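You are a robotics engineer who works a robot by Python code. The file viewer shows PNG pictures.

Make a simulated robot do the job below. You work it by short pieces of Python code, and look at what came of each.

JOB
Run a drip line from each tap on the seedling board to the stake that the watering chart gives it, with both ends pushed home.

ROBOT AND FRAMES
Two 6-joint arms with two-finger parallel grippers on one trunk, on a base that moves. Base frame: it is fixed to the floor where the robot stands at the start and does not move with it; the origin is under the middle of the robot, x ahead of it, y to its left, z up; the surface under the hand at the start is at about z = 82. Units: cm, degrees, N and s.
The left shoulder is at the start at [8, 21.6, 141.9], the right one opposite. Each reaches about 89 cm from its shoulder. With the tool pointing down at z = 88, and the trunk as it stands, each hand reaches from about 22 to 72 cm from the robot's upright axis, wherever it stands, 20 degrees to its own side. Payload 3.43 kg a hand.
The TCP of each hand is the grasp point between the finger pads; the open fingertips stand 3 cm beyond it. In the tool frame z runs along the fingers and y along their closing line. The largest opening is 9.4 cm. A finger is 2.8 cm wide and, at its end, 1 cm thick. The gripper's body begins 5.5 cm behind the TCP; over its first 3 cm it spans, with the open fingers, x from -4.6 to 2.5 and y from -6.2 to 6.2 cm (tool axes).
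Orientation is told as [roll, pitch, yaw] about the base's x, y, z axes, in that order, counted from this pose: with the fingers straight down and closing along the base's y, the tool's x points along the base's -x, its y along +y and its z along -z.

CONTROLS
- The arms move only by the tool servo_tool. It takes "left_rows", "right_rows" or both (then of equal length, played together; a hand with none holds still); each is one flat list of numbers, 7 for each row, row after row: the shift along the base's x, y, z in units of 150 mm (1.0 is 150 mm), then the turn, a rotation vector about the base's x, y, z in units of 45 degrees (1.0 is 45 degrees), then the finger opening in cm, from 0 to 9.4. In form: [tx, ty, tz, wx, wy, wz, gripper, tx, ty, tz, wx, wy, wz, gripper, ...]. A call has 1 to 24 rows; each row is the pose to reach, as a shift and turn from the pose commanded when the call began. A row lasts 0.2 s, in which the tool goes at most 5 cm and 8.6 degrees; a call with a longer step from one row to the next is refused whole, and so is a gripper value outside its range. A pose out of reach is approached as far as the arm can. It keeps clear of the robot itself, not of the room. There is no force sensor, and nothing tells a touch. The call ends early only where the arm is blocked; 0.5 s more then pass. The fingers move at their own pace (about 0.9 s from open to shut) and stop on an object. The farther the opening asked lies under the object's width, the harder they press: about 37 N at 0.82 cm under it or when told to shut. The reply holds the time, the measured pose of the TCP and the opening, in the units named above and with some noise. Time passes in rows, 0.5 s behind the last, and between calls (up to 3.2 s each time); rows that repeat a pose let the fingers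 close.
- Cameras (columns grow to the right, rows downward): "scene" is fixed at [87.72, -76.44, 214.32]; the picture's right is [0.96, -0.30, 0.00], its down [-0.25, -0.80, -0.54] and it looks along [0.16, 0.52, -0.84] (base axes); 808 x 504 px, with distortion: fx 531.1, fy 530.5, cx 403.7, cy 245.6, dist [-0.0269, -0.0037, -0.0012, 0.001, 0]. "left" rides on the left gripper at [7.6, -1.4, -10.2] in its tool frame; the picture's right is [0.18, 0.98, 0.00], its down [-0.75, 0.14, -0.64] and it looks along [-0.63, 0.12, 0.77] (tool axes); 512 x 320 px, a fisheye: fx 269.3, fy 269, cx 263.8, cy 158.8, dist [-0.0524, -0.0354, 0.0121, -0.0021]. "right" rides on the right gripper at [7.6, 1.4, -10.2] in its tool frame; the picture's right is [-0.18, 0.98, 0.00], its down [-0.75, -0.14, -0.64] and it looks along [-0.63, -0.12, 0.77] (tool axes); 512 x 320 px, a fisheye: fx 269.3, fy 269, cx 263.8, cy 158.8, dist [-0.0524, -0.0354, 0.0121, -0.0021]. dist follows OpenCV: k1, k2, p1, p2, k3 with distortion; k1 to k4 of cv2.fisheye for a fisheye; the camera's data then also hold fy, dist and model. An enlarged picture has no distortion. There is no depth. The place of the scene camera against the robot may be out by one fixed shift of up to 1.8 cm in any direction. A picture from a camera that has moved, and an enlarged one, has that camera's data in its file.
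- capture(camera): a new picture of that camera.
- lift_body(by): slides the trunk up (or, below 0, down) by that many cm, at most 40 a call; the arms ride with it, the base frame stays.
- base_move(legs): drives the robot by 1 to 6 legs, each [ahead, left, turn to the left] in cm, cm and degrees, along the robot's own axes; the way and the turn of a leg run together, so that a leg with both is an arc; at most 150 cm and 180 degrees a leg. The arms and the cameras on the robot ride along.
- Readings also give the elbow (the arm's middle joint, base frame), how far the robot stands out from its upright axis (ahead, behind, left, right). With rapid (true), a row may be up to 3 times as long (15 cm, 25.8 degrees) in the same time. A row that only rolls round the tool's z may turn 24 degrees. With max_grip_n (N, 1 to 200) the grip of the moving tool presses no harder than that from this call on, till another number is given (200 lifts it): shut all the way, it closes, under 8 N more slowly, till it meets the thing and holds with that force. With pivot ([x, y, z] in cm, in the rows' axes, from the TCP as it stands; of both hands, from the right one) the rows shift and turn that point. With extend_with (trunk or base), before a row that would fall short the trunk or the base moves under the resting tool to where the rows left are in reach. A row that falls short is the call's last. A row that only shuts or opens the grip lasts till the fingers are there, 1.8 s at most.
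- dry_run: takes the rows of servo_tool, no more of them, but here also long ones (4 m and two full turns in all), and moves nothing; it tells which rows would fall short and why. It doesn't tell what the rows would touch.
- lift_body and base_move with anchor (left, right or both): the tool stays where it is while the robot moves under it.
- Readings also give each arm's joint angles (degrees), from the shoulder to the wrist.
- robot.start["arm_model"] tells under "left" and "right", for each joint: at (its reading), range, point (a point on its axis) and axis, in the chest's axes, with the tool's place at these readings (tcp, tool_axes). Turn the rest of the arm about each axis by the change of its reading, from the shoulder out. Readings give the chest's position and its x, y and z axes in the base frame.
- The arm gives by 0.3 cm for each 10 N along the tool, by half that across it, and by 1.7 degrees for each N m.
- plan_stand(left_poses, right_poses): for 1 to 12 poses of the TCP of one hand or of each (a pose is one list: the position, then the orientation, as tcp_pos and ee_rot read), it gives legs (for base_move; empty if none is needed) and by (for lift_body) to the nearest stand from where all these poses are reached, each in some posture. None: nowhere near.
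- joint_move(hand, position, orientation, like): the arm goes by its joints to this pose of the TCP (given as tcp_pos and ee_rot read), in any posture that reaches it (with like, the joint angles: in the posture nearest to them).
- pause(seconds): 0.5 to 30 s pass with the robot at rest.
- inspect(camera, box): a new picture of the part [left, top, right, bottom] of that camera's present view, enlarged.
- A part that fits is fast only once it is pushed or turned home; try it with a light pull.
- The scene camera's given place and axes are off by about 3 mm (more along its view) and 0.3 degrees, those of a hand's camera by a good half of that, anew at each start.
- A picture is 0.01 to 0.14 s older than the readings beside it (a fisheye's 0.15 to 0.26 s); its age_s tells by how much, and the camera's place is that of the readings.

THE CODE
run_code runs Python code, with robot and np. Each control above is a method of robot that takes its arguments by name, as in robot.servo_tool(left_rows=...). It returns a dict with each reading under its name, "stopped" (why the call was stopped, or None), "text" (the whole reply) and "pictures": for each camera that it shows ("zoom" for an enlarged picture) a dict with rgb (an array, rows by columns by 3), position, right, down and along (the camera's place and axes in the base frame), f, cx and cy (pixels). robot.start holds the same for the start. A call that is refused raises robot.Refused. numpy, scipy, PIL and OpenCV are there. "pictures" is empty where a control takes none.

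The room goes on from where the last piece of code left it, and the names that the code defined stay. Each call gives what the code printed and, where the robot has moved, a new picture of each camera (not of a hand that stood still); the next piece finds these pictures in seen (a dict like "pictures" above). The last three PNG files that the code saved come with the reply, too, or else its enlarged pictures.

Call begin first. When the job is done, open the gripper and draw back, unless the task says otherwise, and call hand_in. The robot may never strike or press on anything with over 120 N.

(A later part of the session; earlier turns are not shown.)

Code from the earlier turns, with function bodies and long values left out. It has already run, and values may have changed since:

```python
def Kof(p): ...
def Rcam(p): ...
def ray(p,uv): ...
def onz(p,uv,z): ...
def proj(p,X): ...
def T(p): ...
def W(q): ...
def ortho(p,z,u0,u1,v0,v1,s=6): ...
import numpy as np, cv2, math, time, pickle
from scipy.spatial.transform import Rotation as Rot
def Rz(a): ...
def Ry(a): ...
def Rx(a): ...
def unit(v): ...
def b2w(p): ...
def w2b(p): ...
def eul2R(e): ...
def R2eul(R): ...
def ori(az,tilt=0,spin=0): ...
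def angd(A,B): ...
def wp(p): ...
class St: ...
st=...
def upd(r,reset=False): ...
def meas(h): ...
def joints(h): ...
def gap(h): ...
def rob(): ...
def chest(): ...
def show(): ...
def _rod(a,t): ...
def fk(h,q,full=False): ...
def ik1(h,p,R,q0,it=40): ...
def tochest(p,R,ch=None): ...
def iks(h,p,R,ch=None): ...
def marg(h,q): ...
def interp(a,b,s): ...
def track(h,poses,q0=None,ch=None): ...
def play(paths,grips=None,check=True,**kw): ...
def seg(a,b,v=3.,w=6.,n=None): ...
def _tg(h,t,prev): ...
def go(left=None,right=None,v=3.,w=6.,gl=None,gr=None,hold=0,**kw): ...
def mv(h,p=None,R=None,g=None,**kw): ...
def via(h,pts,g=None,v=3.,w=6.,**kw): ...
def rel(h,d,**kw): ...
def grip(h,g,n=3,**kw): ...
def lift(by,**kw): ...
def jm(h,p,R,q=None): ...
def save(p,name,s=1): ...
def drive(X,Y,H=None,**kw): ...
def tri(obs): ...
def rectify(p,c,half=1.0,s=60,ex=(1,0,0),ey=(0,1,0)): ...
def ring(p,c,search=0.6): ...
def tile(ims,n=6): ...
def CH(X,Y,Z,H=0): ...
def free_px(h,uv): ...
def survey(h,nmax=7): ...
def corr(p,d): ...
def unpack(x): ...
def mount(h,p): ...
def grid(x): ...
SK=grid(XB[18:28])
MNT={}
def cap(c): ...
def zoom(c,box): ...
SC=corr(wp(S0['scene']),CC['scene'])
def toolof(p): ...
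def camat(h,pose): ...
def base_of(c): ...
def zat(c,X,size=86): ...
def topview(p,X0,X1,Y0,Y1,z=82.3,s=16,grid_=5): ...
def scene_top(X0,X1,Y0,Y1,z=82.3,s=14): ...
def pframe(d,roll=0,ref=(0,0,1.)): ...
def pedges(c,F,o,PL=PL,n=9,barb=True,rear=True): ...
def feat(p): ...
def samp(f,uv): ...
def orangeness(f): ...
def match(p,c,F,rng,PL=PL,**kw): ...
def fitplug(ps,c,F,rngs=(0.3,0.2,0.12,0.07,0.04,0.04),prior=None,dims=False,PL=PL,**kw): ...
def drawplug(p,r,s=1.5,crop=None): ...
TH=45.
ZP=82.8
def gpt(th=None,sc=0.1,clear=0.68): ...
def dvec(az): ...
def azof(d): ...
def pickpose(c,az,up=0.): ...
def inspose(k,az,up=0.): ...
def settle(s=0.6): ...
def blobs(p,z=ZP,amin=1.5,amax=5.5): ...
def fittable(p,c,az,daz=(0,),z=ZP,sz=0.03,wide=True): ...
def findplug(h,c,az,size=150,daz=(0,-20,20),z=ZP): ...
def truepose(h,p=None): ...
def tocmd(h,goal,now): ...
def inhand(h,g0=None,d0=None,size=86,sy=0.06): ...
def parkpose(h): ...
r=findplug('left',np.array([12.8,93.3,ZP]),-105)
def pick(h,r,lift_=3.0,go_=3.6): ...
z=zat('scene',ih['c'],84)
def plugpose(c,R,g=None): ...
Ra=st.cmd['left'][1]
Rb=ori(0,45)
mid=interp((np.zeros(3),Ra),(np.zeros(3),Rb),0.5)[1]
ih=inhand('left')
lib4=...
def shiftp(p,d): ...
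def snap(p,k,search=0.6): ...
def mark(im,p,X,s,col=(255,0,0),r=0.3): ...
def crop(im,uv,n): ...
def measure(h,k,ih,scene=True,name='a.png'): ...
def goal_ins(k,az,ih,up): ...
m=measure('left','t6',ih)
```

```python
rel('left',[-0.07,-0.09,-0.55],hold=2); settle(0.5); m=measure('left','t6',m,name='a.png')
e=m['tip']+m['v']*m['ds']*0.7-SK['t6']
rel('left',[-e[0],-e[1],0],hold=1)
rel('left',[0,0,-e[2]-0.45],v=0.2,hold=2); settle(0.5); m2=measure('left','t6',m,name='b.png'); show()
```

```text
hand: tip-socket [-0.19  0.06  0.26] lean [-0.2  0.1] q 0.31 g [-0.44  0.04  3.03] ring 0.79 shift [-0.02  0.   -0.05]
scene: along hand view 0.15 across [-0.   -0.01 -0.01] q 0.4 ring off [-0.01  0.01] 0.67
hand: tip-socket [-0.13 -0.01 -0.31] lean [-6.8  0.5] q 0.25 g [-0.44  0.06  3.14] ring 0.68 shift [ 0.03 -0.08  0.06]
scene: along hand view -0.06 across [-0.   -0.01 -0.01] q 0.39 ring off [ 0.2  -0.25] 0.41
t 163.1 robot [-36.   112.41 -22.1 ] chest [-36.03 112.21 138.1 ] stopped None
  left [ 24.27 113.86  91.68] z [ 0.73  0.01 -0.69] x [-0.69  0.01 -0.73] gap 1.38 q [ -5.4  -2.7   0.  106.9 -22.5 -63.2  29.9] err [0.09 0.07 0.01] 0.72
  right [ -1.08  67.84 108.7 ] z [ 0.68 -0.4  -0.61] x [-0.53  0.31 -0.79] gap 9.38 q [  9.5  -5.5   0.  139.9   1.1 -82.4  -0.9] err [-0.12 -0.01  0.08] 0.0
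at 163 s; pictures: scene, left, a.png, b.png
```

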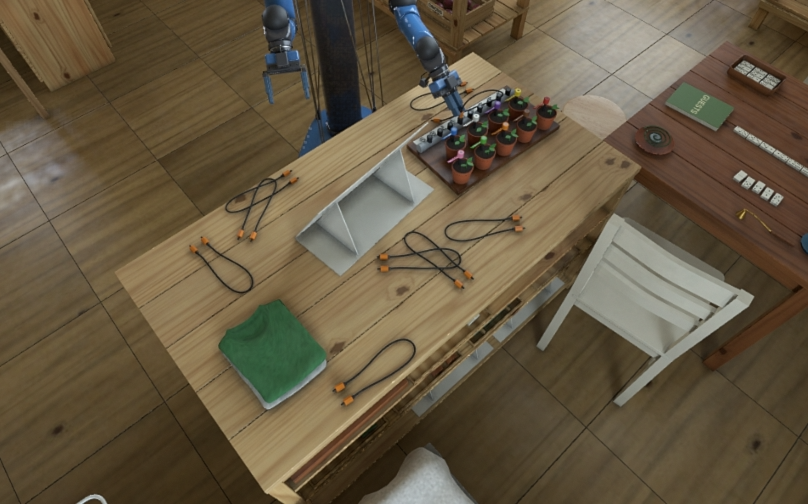

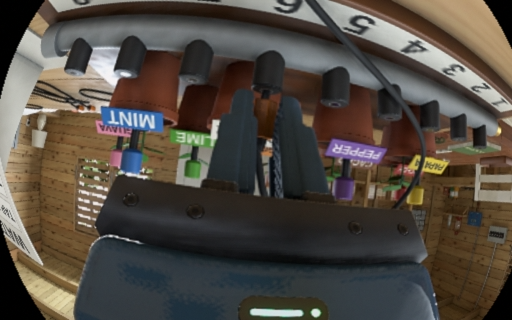

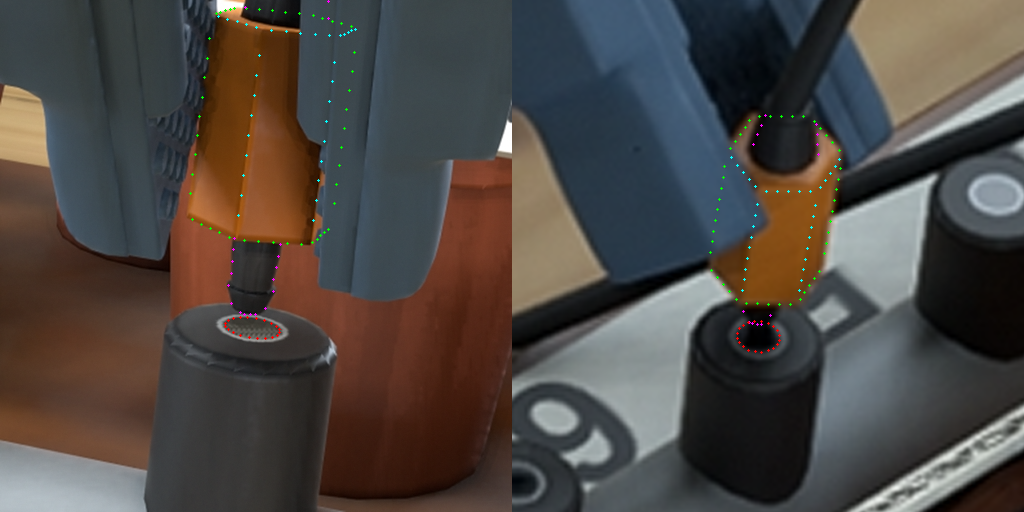

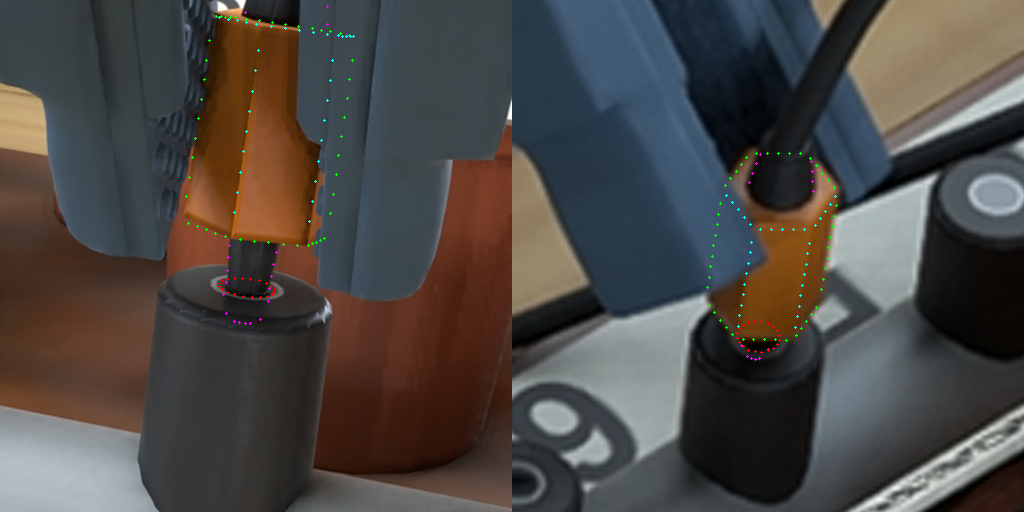

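```python
def inhand_view(r,ref,s=110):
    tp,tR=toolof(r['p']); F=tR@ref['Ft']; c=tp+tR@ref['g']; d=F[:,2]; sd=unit(np.cross(d,r['p']['position']-c))
    return rectify(r['p'],c+d*0.4,2.3,s,sd,d)[0]
a=inhand_view(m,m); b=inhand_view(m2,m)
save(np.hstack([a,b]),'a.png')
print(m2['Ft'][:,2],m['Ft'][:,2]); print(toolof(m['p'])[0],toolof(m2['p'])[0], Rot.from_matrix(toolof(m2['p'])[1]@toolof(m['p'])[1].T).as_rotvec(degrees=True))
```

```text
[ 0.8 -0.   0.6] [ 0.72 -0.01  0.69]
[ 23.96 114.    92.33] [ 24.16 113.89  91.81] [ 0.19 -0.3   0.09]
at 163 s; pictures: a.png
```

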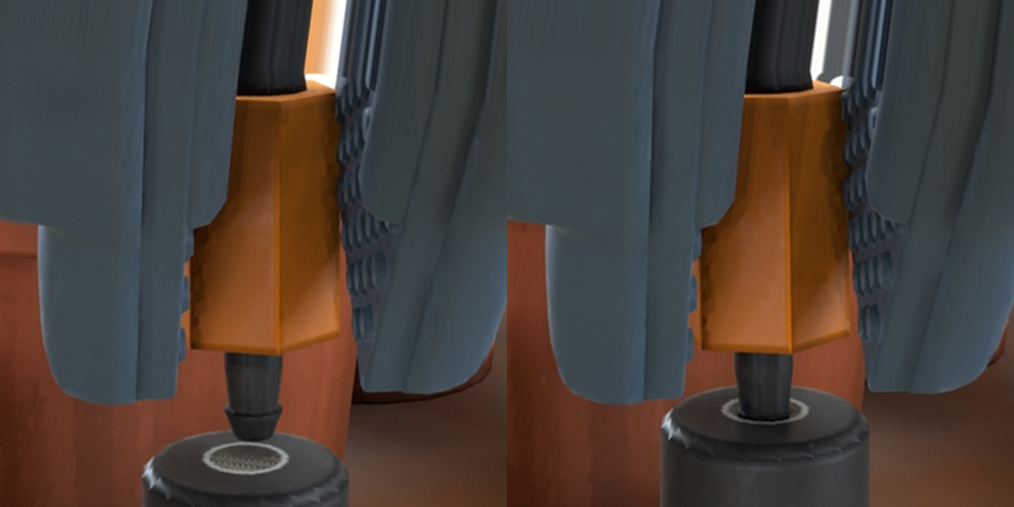

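```python
def gapview(h,k,ref,s=90):
    tp,tR=meas(h); p=zat(h,tp+tR@(ref['g']+0.9*ref['Ft'][:,2]),86); tp,tR=toolof(p); c=tp+tR@ref['g']; d=(tR@ref['Ft'])[:,2]
    sd=unit(np.cross(p['position']-c,d)); im=rectify(p,c+d*0.7,2.2,s,sd,d)[0]
    print('face above socket (by pose)',round((c+d*1.095-SK[k])[2],2),'xy',(c+d*1.095-SK[k])[:2],'cmd z',round(st.cmd[h][0][2],2),'reading z',round(meas(h)[0][2],2),'gap',gap(h))
    return im
rel('left',[0.03,0,-0.4],v=0.2,hold=2); settle(0.5); a=gapview('left','t6',m)
rel('left',[0,0,-0.4],v=0.2,hold=2); settle(0.5); b=gapview('left','t6',m)
z=zat('scene',SK['t6']+[0,0,1.5],84); c=crop(cv2.resize(z['rgb'],None,fx=3,fy=3,interpolation=cv2.INTER_CUBIC),(proj(z,SK['t6']+[0,0,1.5])+.5)*3,198)
save(tile([a,b,c],3),'a.png')
```

```text
face above socket (by pose) 0.5 xy [ 0.06 -0.1 ] cmd z 91.27 reading z 91.58 gap 1.39
face above socket (by pose) 0.3 xy [ 0.15 -0.11] cmd z 90.87 reading z 91.46 gap 1.39
at 166 s; pictures: scene, left, a.png
```

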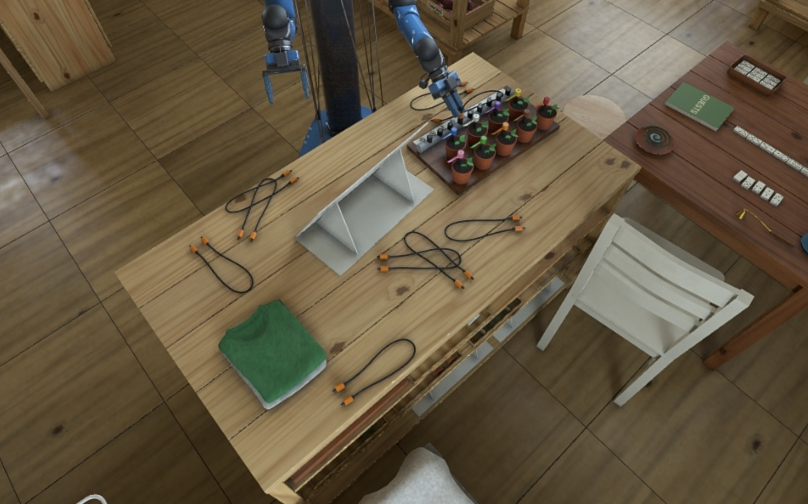

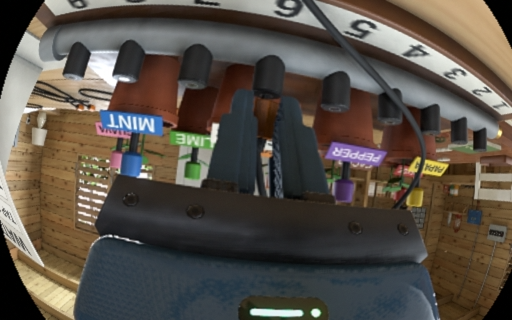

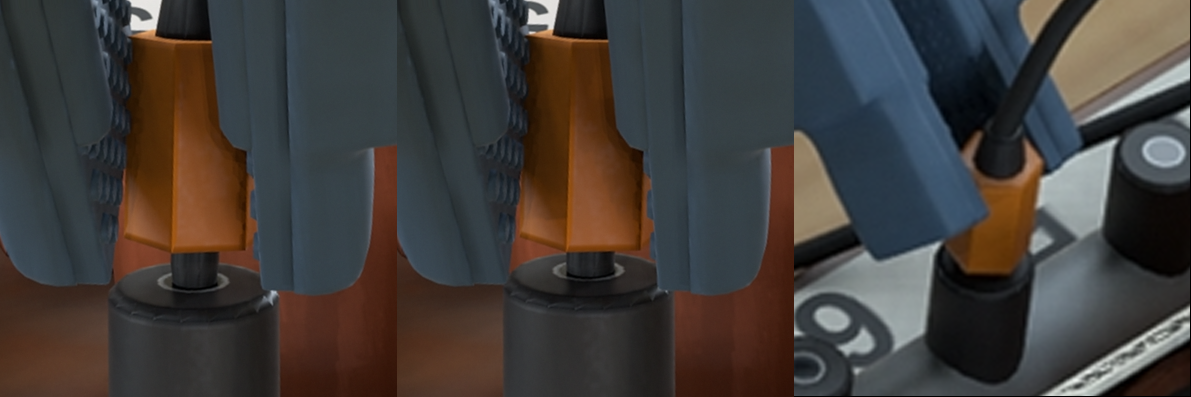

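```python
ims=[]
for i in range(2):
    rel('left',[-0.06,0.04,-0.3],v=0.2,hold=2); settle(0.5); ims.append(gapview('left','t6',m))
z=zat('scene',SK['t6']+[0,0,1.5],84); c=crop(cv2.resize(z['rgb'],None,fx=3,fy=3,interpolation=cv2.INTER_CUBIC),(proj(z,SK['t6']+[0,0,1.5])+.5)*3,198)
save(tile(ims+[c],3),'a.png'); show()
```

```text
face above socket (by pose) 0.12 xy [ 0.06 -0.04] cmd z 90.57 reading z 91.07 gap 1.39
face above socket (by pose) -0.01 xy [ 0.06 -0.22] cmd z 90.27 reading z 91.03 gap 1.39
t 169.1 robot [-36.   112.41 -22.1 ] chest [-36.19 112.43 137.99] stopped None
  left [ 24.14 113.79  91.03] z [ 0.74  0.01 -0.67] x [-0.67  0.   -0.74] gap 1.39 q [ -5.5  -3.2   0.  105.4 -23.6 -60.3  31.4] err [ 0.05 -0.08  0.76] 1.73
  right [ -1.17  67.85 108.62] z [ 0.68 -0.4  -0.61] x [-0.53  0.31 -0.79] gap 9.38 q [  9.5  -5.5   0.  139.9   1.1 -82.4  -0.9] err [-0.21 -0.    0.  ] 0.06
at 169 s; pictures: scene, left, a.png
```

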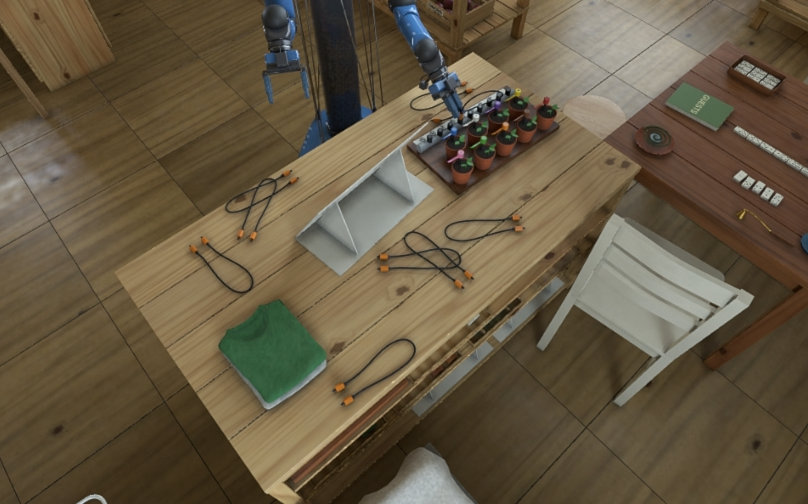

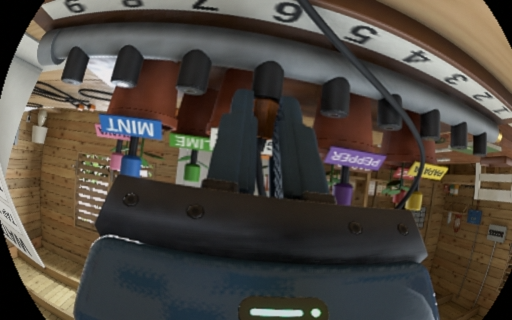

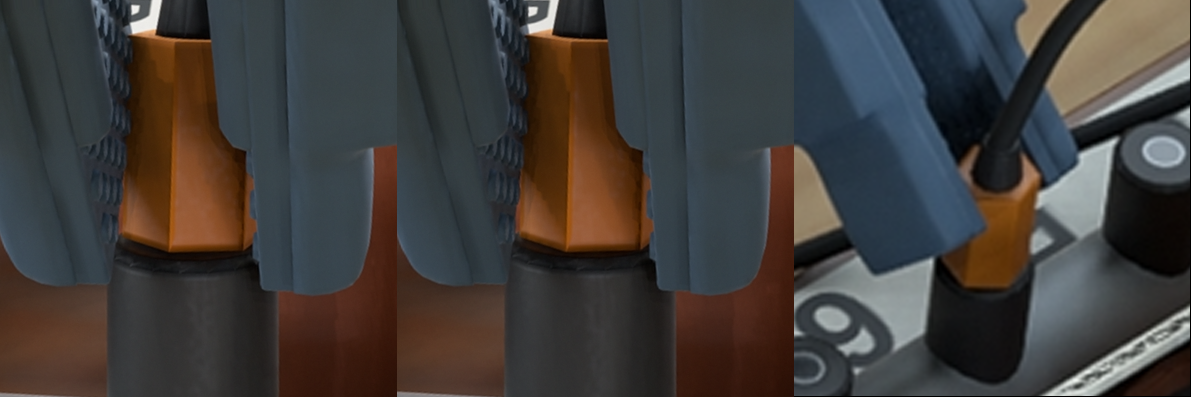

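```python
ims=[]
rel('left',[0.05,0,0.9],v=0.3,hold=2); settle(0.5); ims.append(gapview('left','t6',m))
rel('left',[0,0,0.2],v=0.2,hold=2); settle(0.5); ims.append(gapview('left','t6',m))
rel('left',[0,0,-0.25],v=0.2,hold=1)
grip('left',3.0,n=1); settle(0.5); ims.append(gapview('left','t6',m))
R=st.cmd['left'][1]; rel('left',-R[:,2]*5,v=1.5); rel('left',[-4,0,8]); settle(1)
save(tile(ims,3),'a.png'); save(zoom('scene',[370,60,570,186]),'b.png')
```

```text
face above socket (by pose) -0.03 xy [ 0.08 -0.06] cmd z 91.17 reading z 91.09 gap 1.38
face above socket (by pose) -0.0 xy [ 0.05 -0.  ] cmd z 91.37 reading z 91.12 gap 1.38
face above socket (by pose) -0.04 xy [-0.07  0.03] cmd z 91.12 reading z 91.11 gap 2.99
at 179 s; pictures: scene, left, a.png, b.png
```

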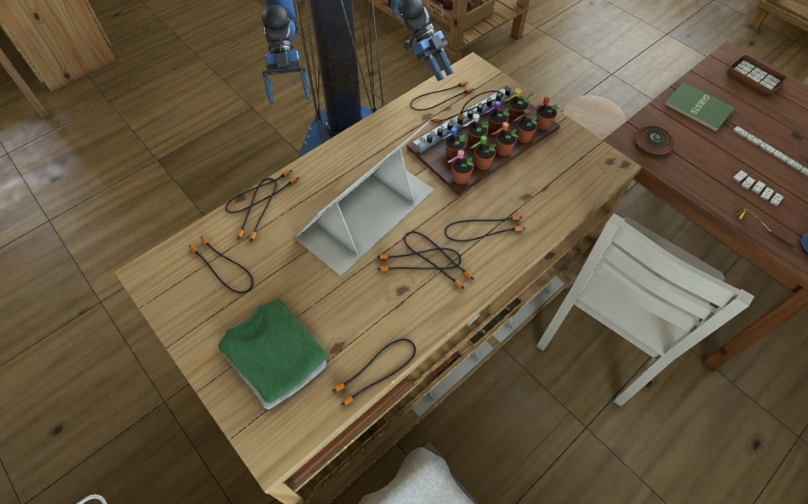

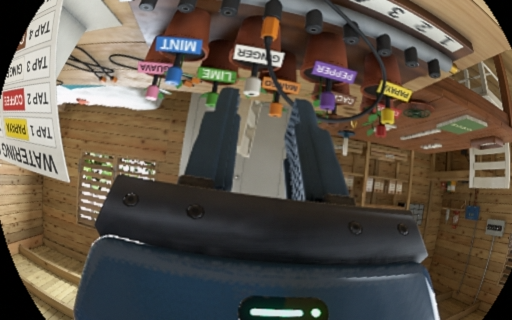

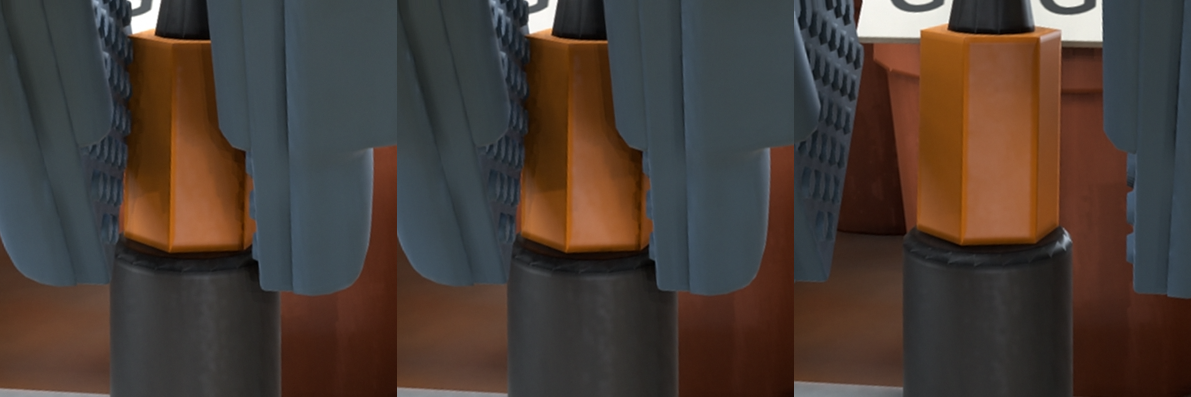

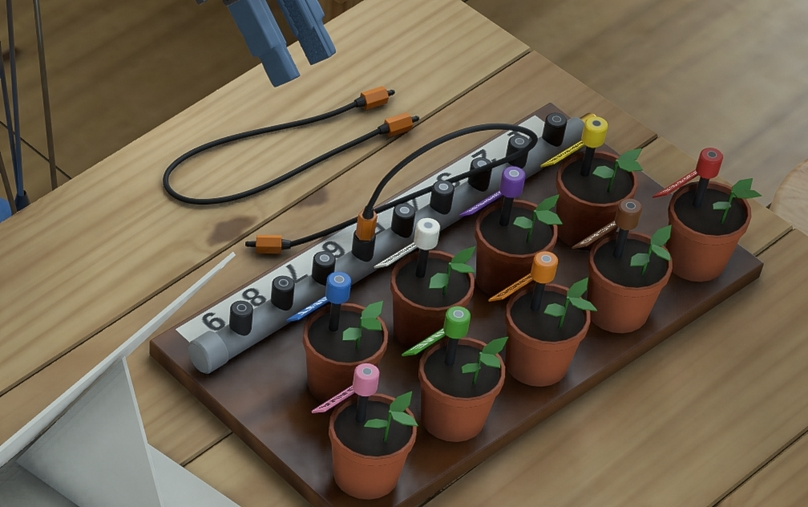

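```python
cl=camat('left',(np.zeros(3),np.eye(3)))
print('rail corners',onz(cl,[[118,175],[411,210]],-5.5))
v=ray(SC,[430,121])[0]; print('chart top L',SC['position']+v*(88.0-SC['position'][1])/v[1])
v=ray(SC,[311,223])[0]; print('chart top R',SC['position']+v*(46.8-SC['position'][1])/v[1])
print('chart base',onz(SC,[[296,239],[341,275],[433,190]],82.2))
zz=zoom('scene',[370,60,570,186])
print('board',onz(zz,[[150,343],[548,103],[762,265]],83.8), 'pot rim',onz(zz,[[373,420],[345,330]],90.3))
print('free plug',blobs(zz))
```

```text
rail corners [[ 2.26 -4.7  -5.5 ]
 [ 2.32  4.79 -5.5 ]]
chart top L [ 37.76  88.   111.69]
chart top R [ 37.35  46.8  102.24]
chart base [[25.89 46.21 82.2 ]
 [44.48 48.62 82.2 ]
 [39.55 89.53 82.2 ]]
board [[ 20.85  95.12  83.8 ]
 [ 22.99 141.8   83.8 ]
 [ 48.92 140.38  83.8 ]] pot rim [[ 42.69  98.5   90.3 ]
 [ 34.58 103.51  90.3 ]]
free plug [array([ 11.34, 131.44,  82.8 ]), array([ 15.3 , 130.55,  82.8 ]), array([ 31.79, 134.95,  82.8 ]), array([ 36.38, 136.64,  82.8 ]), array([ 22.59, 118.86,  82.8 ]), array([ 31.82, 124.95,  82.8 ]), array([ 18.39, 111.17,  82.8 ]), array([ 31.24, 114.98,  82.8 ]), array([ 45.11, 104.71,  82.8 ])]
at 179 s; pictures: 317_zoom.png
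```

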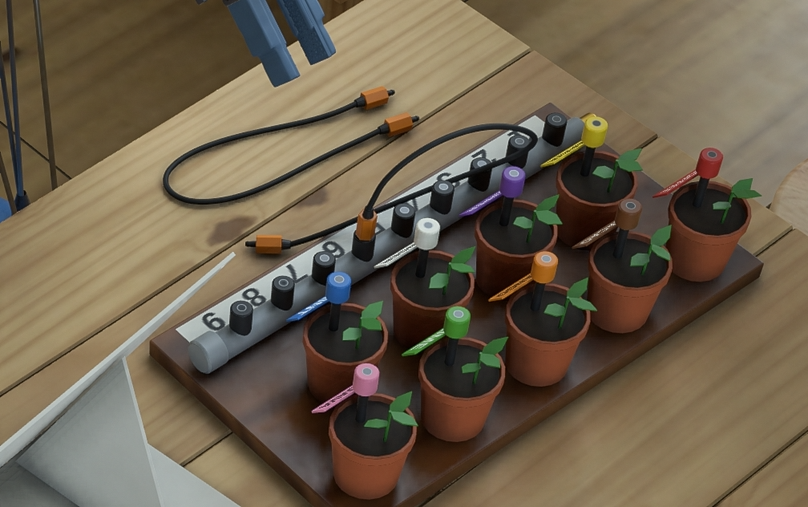

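```python
lib5=r'''
def boxpts(x0,x1,y0,y1,z0,z1,st_=1.0):
    g=[np.linspace(a,b,max(2,int((b-a)/st_)+1)) for a,b in ((x0,x1),(y0,y1),(z0,z1))]
    return np.stack(np.meshgrid(*g),-1).reshape(-1,3)
def handpts(h,g):
    P={}; s=-1 if h=='left' else 1
    f=np.vstack([boxpts(-1.4,1.4,g/2,g/2+1.0,0.3,3,0.5),boxpts(-1.7,1.7,g/2,g/2+1.6,-5.5,0.3)]); P['finger']=np.vstack([f,f*[1,-1,1]])
    w=max(5.0,g/2+1.6); A=np.linspace(0,2*np.pi,16,endpoint=False)
    P['body']=np.vstack([boxpts(-2.5,2.5,-w,w,-11,-5.5),boxpts(-4.6,-2.5,-2.2,2.2,-11,-5.8)]+[np.c_[4.3*np.cos(A),4.3*np.sin(A),z+0*A] for z in np.arange(-25,-10.9,2)])
    t,Rm=MNT[h]; P['cam']=np.vstack([t+boxpts(-1.7,1.7,-1.7,1.7,-2.8,0.2)@Rm.T,np.linspace(t-[0,0,1.5],[3,0,-15],6)]); return P
def sdbox(q,lo,hi):
    d=np.maximum(np.array(lo)-q,q-np.array(hi)); return np.linalg.norm(np.maximum(d,0),axis=1)+np.minimum(d.max(1),0)
def sdcyl(P,c,r,z1):
    d=np.c_[np.hypot(P[:,0]-c[0],P[:,1]-c[1])-r,P[:,2]-z1]; return np.linalg.norm(np.maximum(d,0),axis=1)+np.minimum(d.max(1),0)
if 'DONE' not in globals(): DONE=set()
def envd(P):
    D={}; D['table']=sdbox(P,[0,0,0],[79,148.5,82])
    q=(P-[SK['t5'][0],SK['t5'][1],0])@Rz(-3.04); D['board']=sdbox(q,[-5.2,-24,80],[21,24,83.9]); D['pipe']=sdbox(q,[-1.4,-22,80],[1.4,24,86.4])
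    q=(P-[25.89,46.21,82])@Rz(7.2); D['chart']=np.maximum(sdbox(q,[-0.3,-0.3,-2],[19,41.5,29.7]),(q[:,2]-1.81*q[:,0]-0.8)/2.07)
    D['shirt']=sdbox(P,[37,10,80],[64,31,87])
    for k,c in SK.items():
        D[k]=sdcyl(P,c,0.9 if k[0]=='t' else 1.05,c[2])
        if k in DONE: D[k+'+']=sdcyl(P,c,0.8,c[2]+3.0)
        if k[0]!='t': D[k+'pot']=np.minimum(sdcyl(P,c+[1.3,0,0],3.9,90.6),sdbox(P-c,[-4.2,-2.9,-9],[-2,2.9,-2.3]))
    return D
def clear(h,poses,g=None,skip=(),n=4,arm=True):
    g=max(gap(h),st.grip[h]) if g is None else g; HP=handpts(h,g); out={}
    if isinstance(poses,tuple): poses=[poses]
    for i,(p,R) in enumerate(poses):
        for nm,pts in HP.items():
            for k,d in envd(p+pts@R.T).items():
                if k in skip or (nm,k) in skip: continue
                m=float(d.min())
                if m<out.get((nm,k),(99,))[0]: out[(nm,k)]=(m,i)
    return [(a,b,round(m,2),i) for (a,b),(m,i) in sorted(out.items(),key=lambda x:x[1][0])[:n]]
def path(a,pts,v=3.,w=6.):
    P=[]
    for b in pts: P+=seg(a,b,v,w); a=b
    return P
def safe(h,pts,g=None,v=3.,w=6.,need=0.8,skip=(),hold=0,**kw):
    P=path(st.cmd[h],pts,v,w); c=clear(h,P,max(gap(h),g or 0),skip)
    if c[0][2]<need: raise RuntimeError('too close: %s of %d'%(c,len(P)))
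    return play({h:P+[P[-1]]*hold},{} if g is None else {h:g},**kw)
'''
exec(lib5); DONE.add('t6')
z=zat('scene',[18.4,111.2,ZP],84); r=fittable(z,np.array([18.39,111.17,ZP]),-110,(0,-15,15)); print(r['c'],azof(r['F'][:,2]),r['q'])
az=azof(r['F'][:,2])
for a in (az,az+10,az+20,az+30): print(round(a),clear('left',pickpose(r['c'],a),3.6), [np.round(q).astype(int).tolist() for q in iks('left',*pickpose(r['c'],a)) if abs(q[3])<100])
save(scene_top(5,30,100,135,s=20),'a.png')
```

```text
[ 18.36 111.23  82.8 ] -133.4757084669312 0.7485030799984476
-133 [('body', 't6+', -0.58, 0), ('body', 't6', -0.55, 0), ('finger', 'board', -0.33, 0), ('body', 'pipe', -0.32, 0)] [[15, 26, 57, 37, -109, 58]]
-123 [('body', 't6+', -0.39, 0), ('finger', 'board', -0.37, 0), ('body', 't6', -0.27, 0), ('body', 't5', 0.03, 0)] [[17, 21, 65, 41, -106, 66]]
-113 [('finger', 'board', -0.31, 0), ('finger', 'table', 0.12, 0), ('body', 't6+', 0.7, 0), ('body', 't5', 0.71, 0)] [[18, 16, 72, 43, -102, 75]]
-103 [('finger', 'board', -0.22, 0), ('finger', 'table', 0.12, 0), ('body', 't5', 0.92, 0), ('body', 'pipe', 1.06, 0)] [[19, 12, 78, 45, -97, 83]]
at 179 s; pictures: a.png
```

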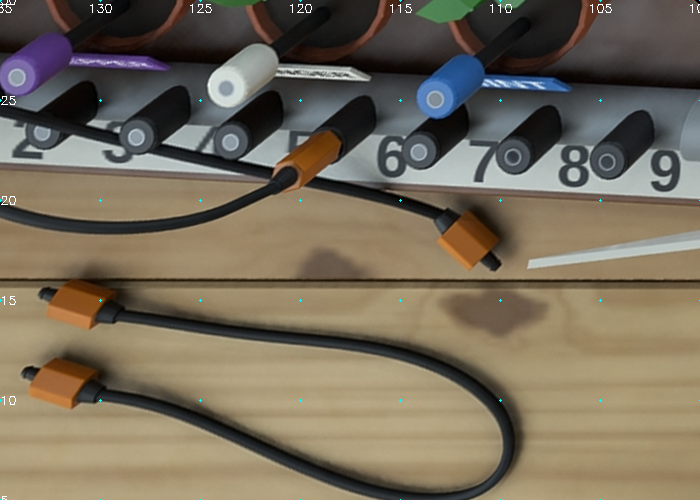

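```python
lib6=r'''
def gpt_t(t,clear=0.68):
    """plug centre in the tool frame for a table grasp at tilt t (toward the barb)"""
    a=math.radians(t); s=abs(math.sin(a)); c=math.cos(a); sg=1 if t>=0 else -1
    if t>=35: return gpt(90-t,0.1,clear)
    x0=-sg*0.55*min(1,abs(t)/25); return np.array([x0,0,3-(clear-(1.4+sg*x0)*s)/c])
def pickpose(c,az,up=0.,t=None):
    t=90-TH if t is None else t
    R=ori(az,t,180); return np.array(c,float)-R@gpt_t(t)+[0,0,up],R
def pick(h,r,lift_=3.0,go_=3.4,t=None,daz=0,force=None):
    for up in (0.9,0.0):
        now=truepose(h,r['p']); tp=toolof(r['p']); c=r['c'].copy(); c[:2]+=(now[0]-tp[0])[:2]
        mv(h,*tocmd(h,pickpose(c,r['az']+daz,up,t),now),v=1.5,g=go_,hold=2); settle(0.5)
        p=zat(h,r['c'],86); r2=fittable(p,r['c'],r['az'],z=r['c'][2],wide=True); r2['p']=p; r2['az']=azof(r2['F'][:,2])
        tp,tR=toolof(p); print('up',up,'plug',r2['c'],round(r2['az'],1),'q',round(r2['q'],2),'in tool',tR.T@(r2['c']-tp),'z cam/reading',round(tp[2],2),round(meas(h)[0][2],2))
        if r2['q']<0.2 or np.linalg.norm(r2['c']-r['c'])>0.6: save(drawplug(p,r2,1),'a.png'); raise RuntimeError('plug not where expected')
        r=r2
    grip(h,0.0,n=1); settle(0.5)
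    if lift_: rel(h,[0,0,lift_],v=1.5,hold=1); settle(0.5)
    tt=math.radians(TH if t is None else 90-t)
    return inhand(h,tR.T@(r['c']-tp)*[1,0,1],np.array([math.sin(tt),0,math.cos(tt)]))
'''
exec(lib6)
c=r['c']
for t in (0,10,20): print(t,gpt_t(t),clear('left',pickpose(c,-125,0,t),2.8),[np.round(q).astype(int).tolist() for q in iks('left',*pickpose(c,-125,0,t)) if abs(q[3])<100])
Rm=ori(-60,20,-90)
safe('left',[(np.array([14,110,101.]),Rm),pickpose(c+[-1,-1,0],-125,12,10),pickpose(c,-125,4,10)],g=2.8,hold=2); settle()
r=findplug('left',c,-133); save(drawplug(r['p'],r,1),'a.png'); print(joints('left'))
```

```text
0 [-0.    0.    2.32] [('finger', 'table', 0.12, 0), ('finger', 'board', 0.14, 0), ('body', 't7', 2.97, 0), ('body', 't6+', 3.05, 0)] [[-3, 12, 89, 0, -101, 80]]
10 [-0.22  0.    2.52] [('finger', 'table', 0.12, 0), ('finger', 'board', 0.16, 0), ('body', 't6+', 2.38, 0), ('body', 't7', 2.69, 0)] [[2, 13, 87, 10, -102, 77]]
20 [-0.44  0.    2.63] [('finger', 'table', 0.12, 0), ('finger', 'board', 0.18, 0), ('body', 't6+', 0.94, 0), ('body', 't6', 2.05, 0)] [[7, 15, 83, 19, -104, 74]]
Traceback (most recent call last):
  File "code37", line 28, in <module>
    safe('left',[(np.array([14,110,101.]),Rm),pickpose(c+[-1,-1,0],-125,12,10),pickpose(c,-125,4,10)],g=2.8,hold=2); settle()
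    ~~~~^^^^^^^^^^^^^^^^^^^^^^^^^^^^^^^^^^^^^^^^^^^^^^^^^^^^^^^^^^^^^^^^^^^^^^^^^^^^^^^^^^^^^^^^^^^^^^^^^^^^^^^^^^^
RuntimeError: IK fails for left at row 9 of 20 q=[  -0.85    7.41  122.01   12.25 -115.     63.88]
at 179 s; pictures: none, as the robot has not moved
```

```python
safe('left',[(np.array([12,108,96.]),ori(-60,30,-80)),pickpose(c+[-3,-3,0],-120,7,20),pickpose(c,-125,3,15)],g=2.8,hold=2); settle()
r=findplug('left',c,-133); save(drawplug(r['p'],r,1),'a.png'); print(joints('left'))
```

```text
plug [ 18.28 111.12  82.82] az -135.7 dz -0.05 q 0.76
[   4.6   14.5    0.    89.9   15.  -108.1   77. ]
at 184 s; pictures: scene, left, a.png
```

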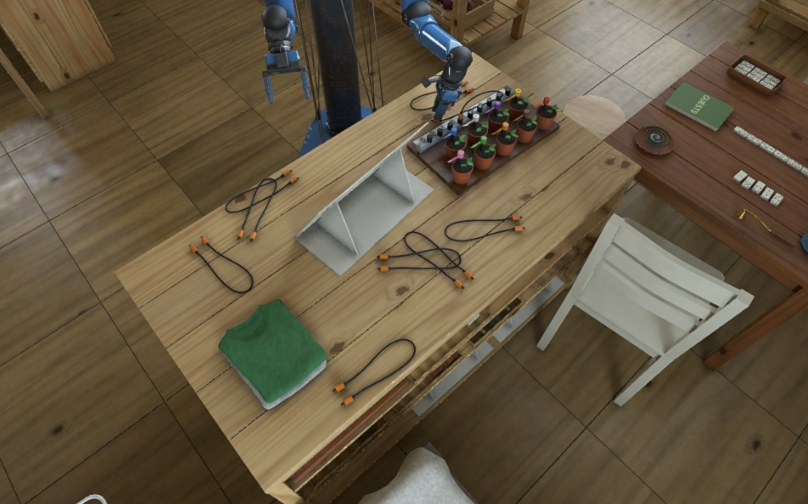

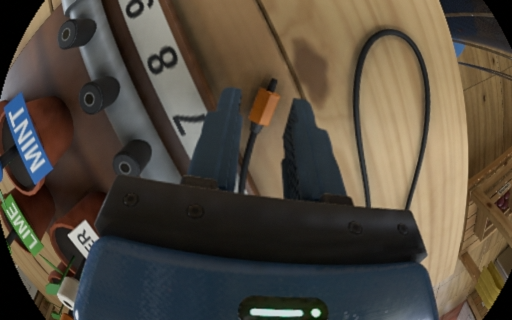

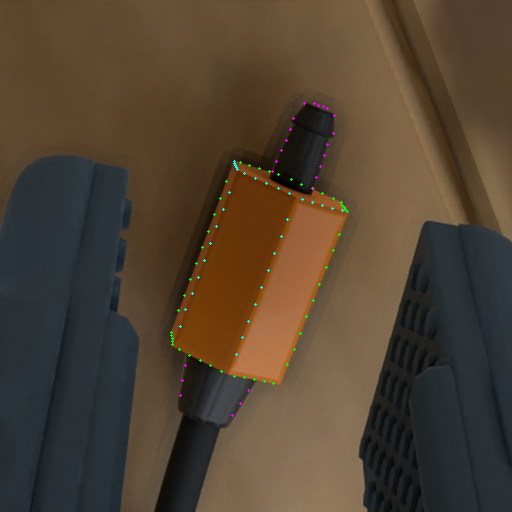

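```python
ih=pick('left',r,lift_=0.5,go_=2.7,t=15,daz=8)
def regrasp(h,ih,c,az,t0,gopen=2.2):
    c=np.array(c,float); R=ori(az,t0,180); goal=(c-R@ih['g'],R); now=truepose(h,ih['p'])
    g2=tocmd(h,goal,now); safe(h,[(g2[0]+[0,0,0.5],g2[1]),g2],v=1.5,w=5,need=0.0,hold=1)
    grip(h,gopen,n=1); settle(0.5)
    p=zat(h,c,86); r=fittable(p,c,az); print('laid',r['c'],round(azof(r['F'][:,2]),1),round(r['q'],2))
    now=truepose(h,p); c2=r['c']
    P=[tocmd(h,pickpose(c2,az,0.1,t),now) for t in np.linspace(t0,90-TH,8)[1:]]
    play({h:P+[P[-1]]}); settle(0.5)
    p=zat(h,c2,86); r=fittable(p,c2,az); r['p']=p; r['az']=azof(r['F'][:,2]); tp,tR=toolof(p)
    print('after tilt',r['c'],round(r['az'],1),round(r['q'],2),'in tool',tR.T@(r['c']-tp)); return r
r=regrasp('left',ih,[14.5,103,ZP+0.03],-95,15); save(drawplug(r['p'],r,1),'a.png'); save(zoom('scene',[370,60,570,186]),'b.png')
```

```text
up 0.9 plug [ 18.44 111.28  82.93] -135.6 q 0.78 in tool [-0.59 -0.09  3.33] z cam/reading 86.3 86.28
up 0.0 plug [ 18.39 111.23  82.8 ] -135.6 q 0.75 in tool [-0.41  0.09  2.66] z cam/reading 85.48 85.44
in hand [-0.34  0.04  2.65] theta 73.1 side 0.1 q 0.43 gap 1.46
laid [ 14.5 103.   82.8] -95.0 0.0
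after tilt [ 14.5 103.   82.8] -95.0 0.0 in tool [-0.61  0.34  3.09]
at 195 s; pictures: scene, left, a.png, b.png
```

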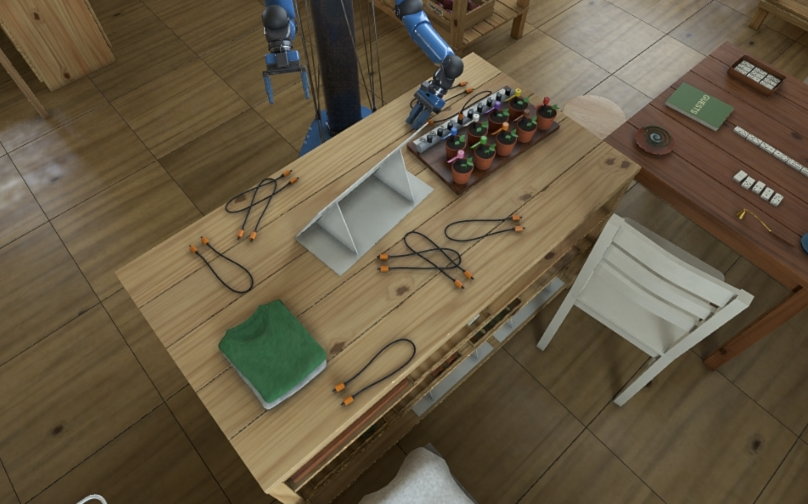

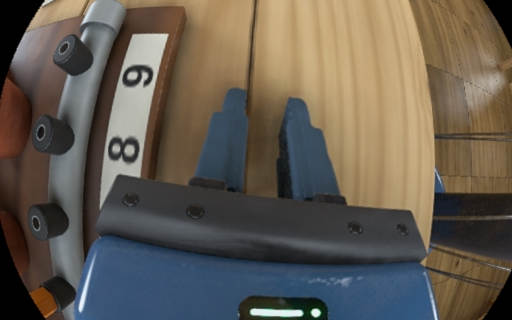

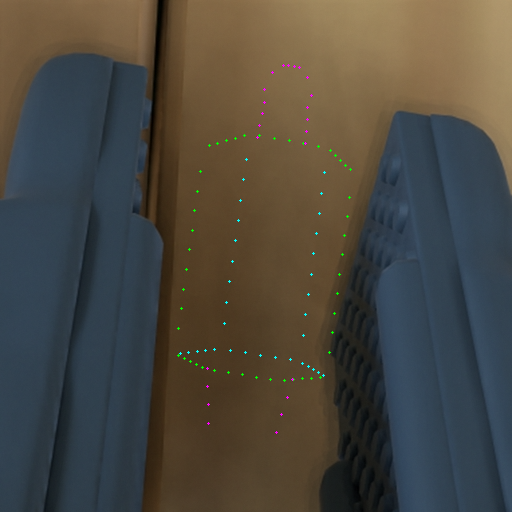

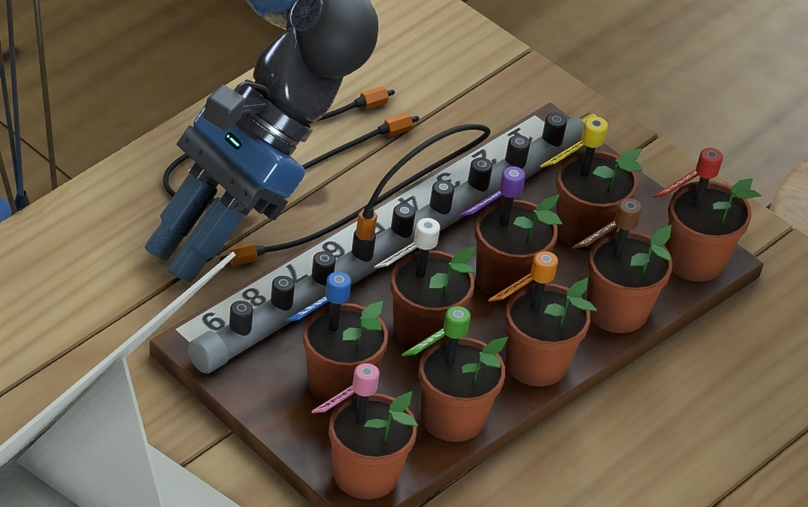

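```python
rel('left',[0,0,4],hold=1)
mv('left',*pickpose([16,107.5,ZP],-100,4),g=2.8,hold=2); settle()
r=findplug('left',np.array([17.5,109.3,ZP]),-120); save(drawplug(r['p'],r,1),'a.png')
for da in (0,10,20,30): print(round(r['az']+da),clear('left',pickpose(r['c'],r['az']+da),2.8))
```

```text
plug [ 17.75 108.69  82.8 ] az -117.5 dz -0.74 q 0.19
-118 [('body', 't6+', -0.36, 0), ('body', 't6', -0.1, 0), ('finger', 'board', -0.08, 0), ('finger', 'table', 0.12, 0)]
-108 [('finger', 'board', -0.08, 0), ('finger', 'table', 0.12, 0), ('body', 't6', 1.01, 0), ('body', 'pipe', 1.08, 0)]
-98 [('finger', 'table', 0.12, 0), ('finger', 'board', 0.19, 0), ('body', 'pipe', 1.89, 0), ('body', 't6', 2.22, 0)]
-88 [('finger', 'table', 0.12, 0), ('finger', 'board', 0.66, 0), ('body', 'board', 3.01, 0), ('body', 'pipe', 3.07, 0)]
at 198 s; pictures: scene, left, a.png
```

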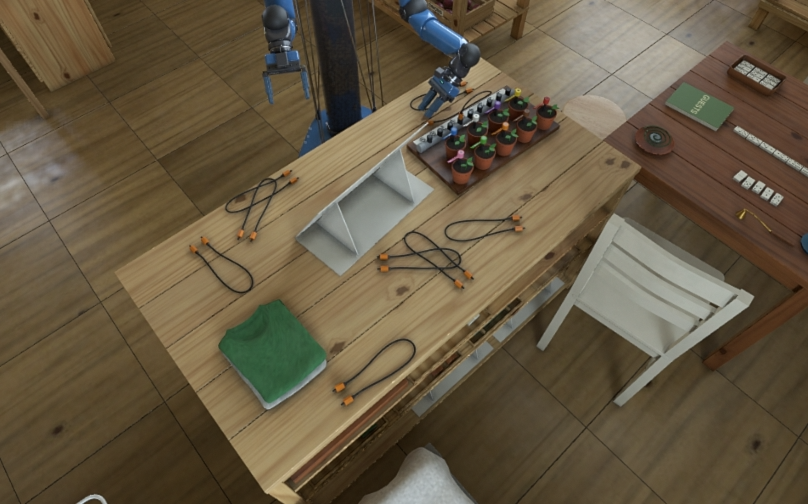

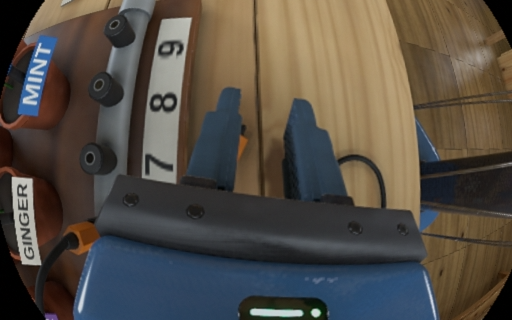

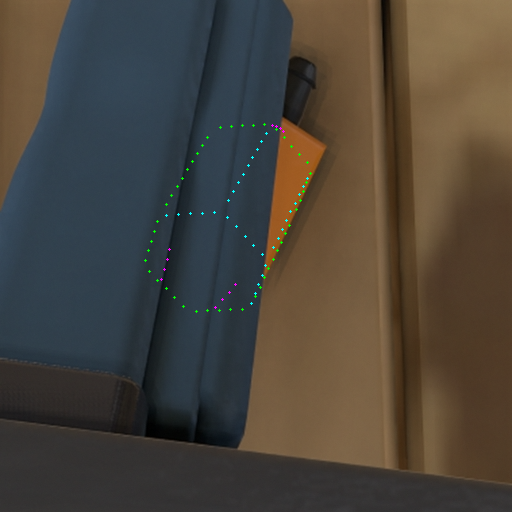

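```python
safe('left',[pickpose([17.4,108.5,ZP],-96,2.6)],hold=2,need=0.5); settle()
r=findplug('left',np.array([17.6,108.5,ZP]),-118); save(drawplug(r['p'],r,1),'a.png')
for da in (10,15,20,25): print(round(r['az']+da),clear('left',pickpose(r['c'],r['az']+da),2.8))
```

```text
plug [ 17.65 108.76  82.89] az -116.9 dz -0.07 q 0.57
-107 [('finger', 'board', 0.01, 0), ('finger', 'table', 0.21, 0), ('body', 't6', 1.19, 0), ('body', 'pipe', 1.24, 0)]
-102 [('finger', 'board', 0.11, 0), ('finger', 'table', 0.21, 0), ('body', 'pipe', 1.6, 0), ('body', 't6', 1.83, 0)]
-97 [('finger', 'table', 0.21, 0), ('finger', 'board', 0.32, 0), ('body', 'pipe', 2.09, 0), ('body', 'board', 2.37, 0)]
-92 [('finger', 'table', 0.21, 0), ('finger', 'board', 0.55, 0), ('body', 'pipe', 2.65, 0), ('body', 'board', 2.71, 0)]
at 199 s; pictures: scene, left, a.png
```

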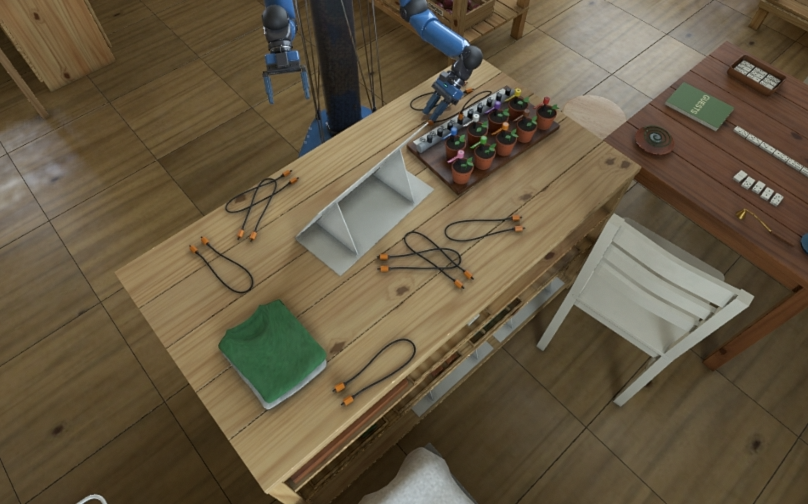

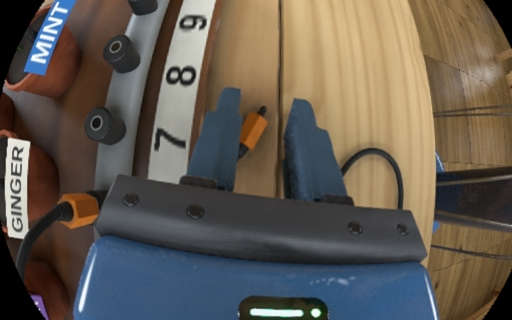

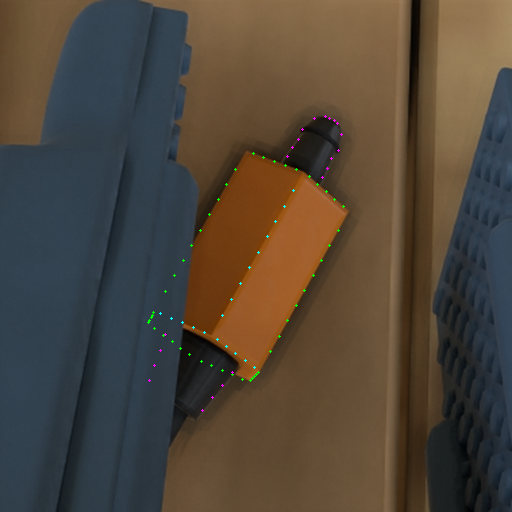

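```python
ih=pick('left',r,lift_=0,go_=2.8,daz=16)
rel('left',[-1.5,-1,3],v=1,hold=1); settle(0.5); ih=inhand('left'); save(drawplug(ih['p'],ih,1),'a.png')
for a in (-60,-70,-80,-90):
    P_=inspose('pink',a); print(a,clear('left',P_,1.4,skip=[('finger','pink')]),[np.round(q).astype(int).tolist() for q in iks('left',*P_) if abs(q[3])<100])
```

```text
up 0.9 plug [ 17.61 108.65  82.84] -116.9 q 0.62 in tool [-1.04  0.08  3.59] z cam/reading 86.12 86.09
up 0.0 plug [ 17.64 108.78  82.88] -116.9 q 0.59 in tool [-0.52  0.03  2.93] z cam/reading 85.32 85.27
in hand [-0.26  0.03  3.08] theta 46.8 side -0.1 q 0.4 gap 1.42
in hand [-0.27  0.03  3.09] theta 46.7 side -0.1 q 0.37 gap 1.42
-60 [('finger', 'pinkpot', 2.0, 0), ('cam', 'white', 2.83, 0), ('finger', 'green', 4.28, 0), ('finger', 'blue', 4.38, 0)] [[5, 35, 64, 32, -67, -47]]
-70 [('finger', 'pinkpot', 2.0, 0), ('cam', 'white', 3.03, 0), ('finger', 'green', 4.2, 0), ('finger', 'blue', 4.56, 0)] [[7, 40, 56, 38, -71, -60]]
-80 [('finger', 'pinkpot', 2.0, 0), ('cam', 'white', 3.39, 0), ('finger', 'green', 4.37, 0), ('finger', 'bluepot', 4.5, 0)] [[9, 46, 44, 43, -74, -73]]
-90 [('finger', 'pinkpot', 2.02, 0), ('cam', 'orange', 3.14, 0), ('finger', 'bluepot', 4.48, 0), ('finger', 'green', 4.54, 0)] []
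at 205 s; pictures: scene, left, a.png
```

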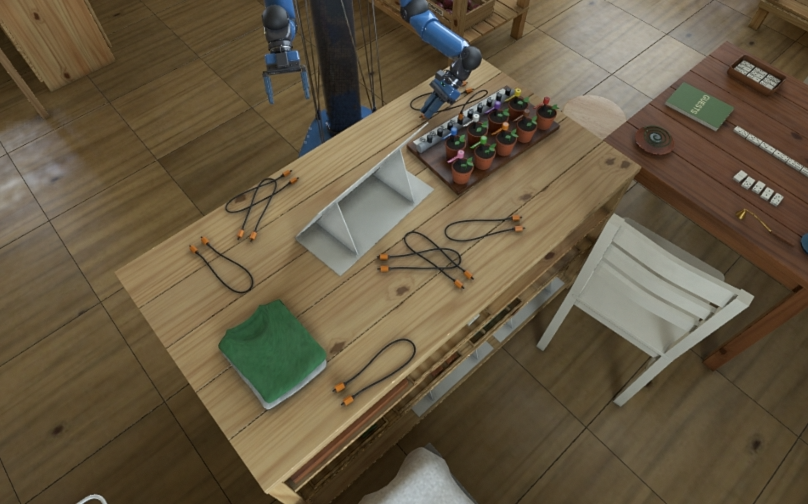

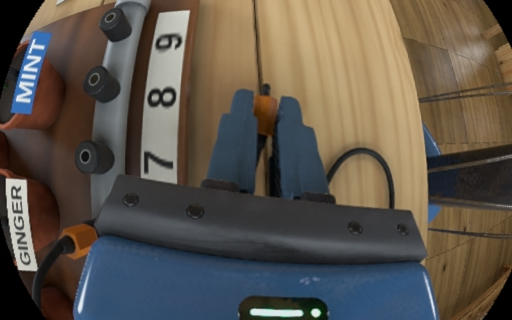

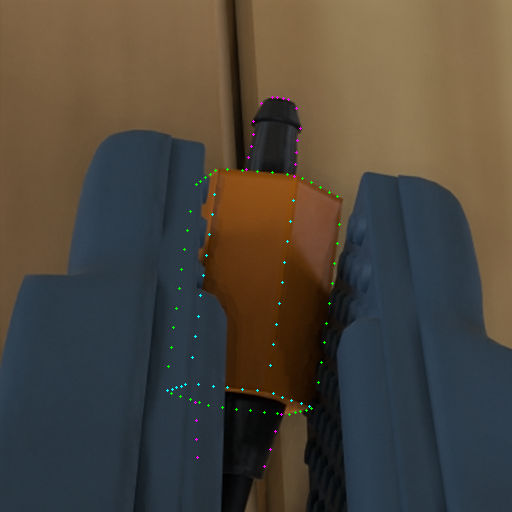

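```python
Ra=st.cmd['left'][1]; Rb=ori(-20,45)
mid=interp((np.zeros(3),Ra),(np.zeros(3),Rb),0.5)[1]
safe('left',[plugpose([16,104,93],Ra),plugpose([20,102,98],mid),plugpose([27,101,99.5],Rb)],v=2,w=5); settle(0.5)
save(zoom('scene',[370,50,570,186]),'a.png')
safe('left',[plugpose([36,100,99.5],ori(-50,45)),inspose('pink',-72,3.0)],v=2,w=5); settle(0.5)
save(zoom('scene',[380,70,580,196]),'b.png'); ih=inhand('left',ih['g']); print(joints('left'))
```

```text
in hand [-0.57  0.1   3.75] theta 48.8 side -0.4 q 0.28 gap 1.42
[  7.8  40.7   0.   59.2  38.  -75.6 -59.2]
at 216 s; pictures: scene, left, a.png, b.png
```

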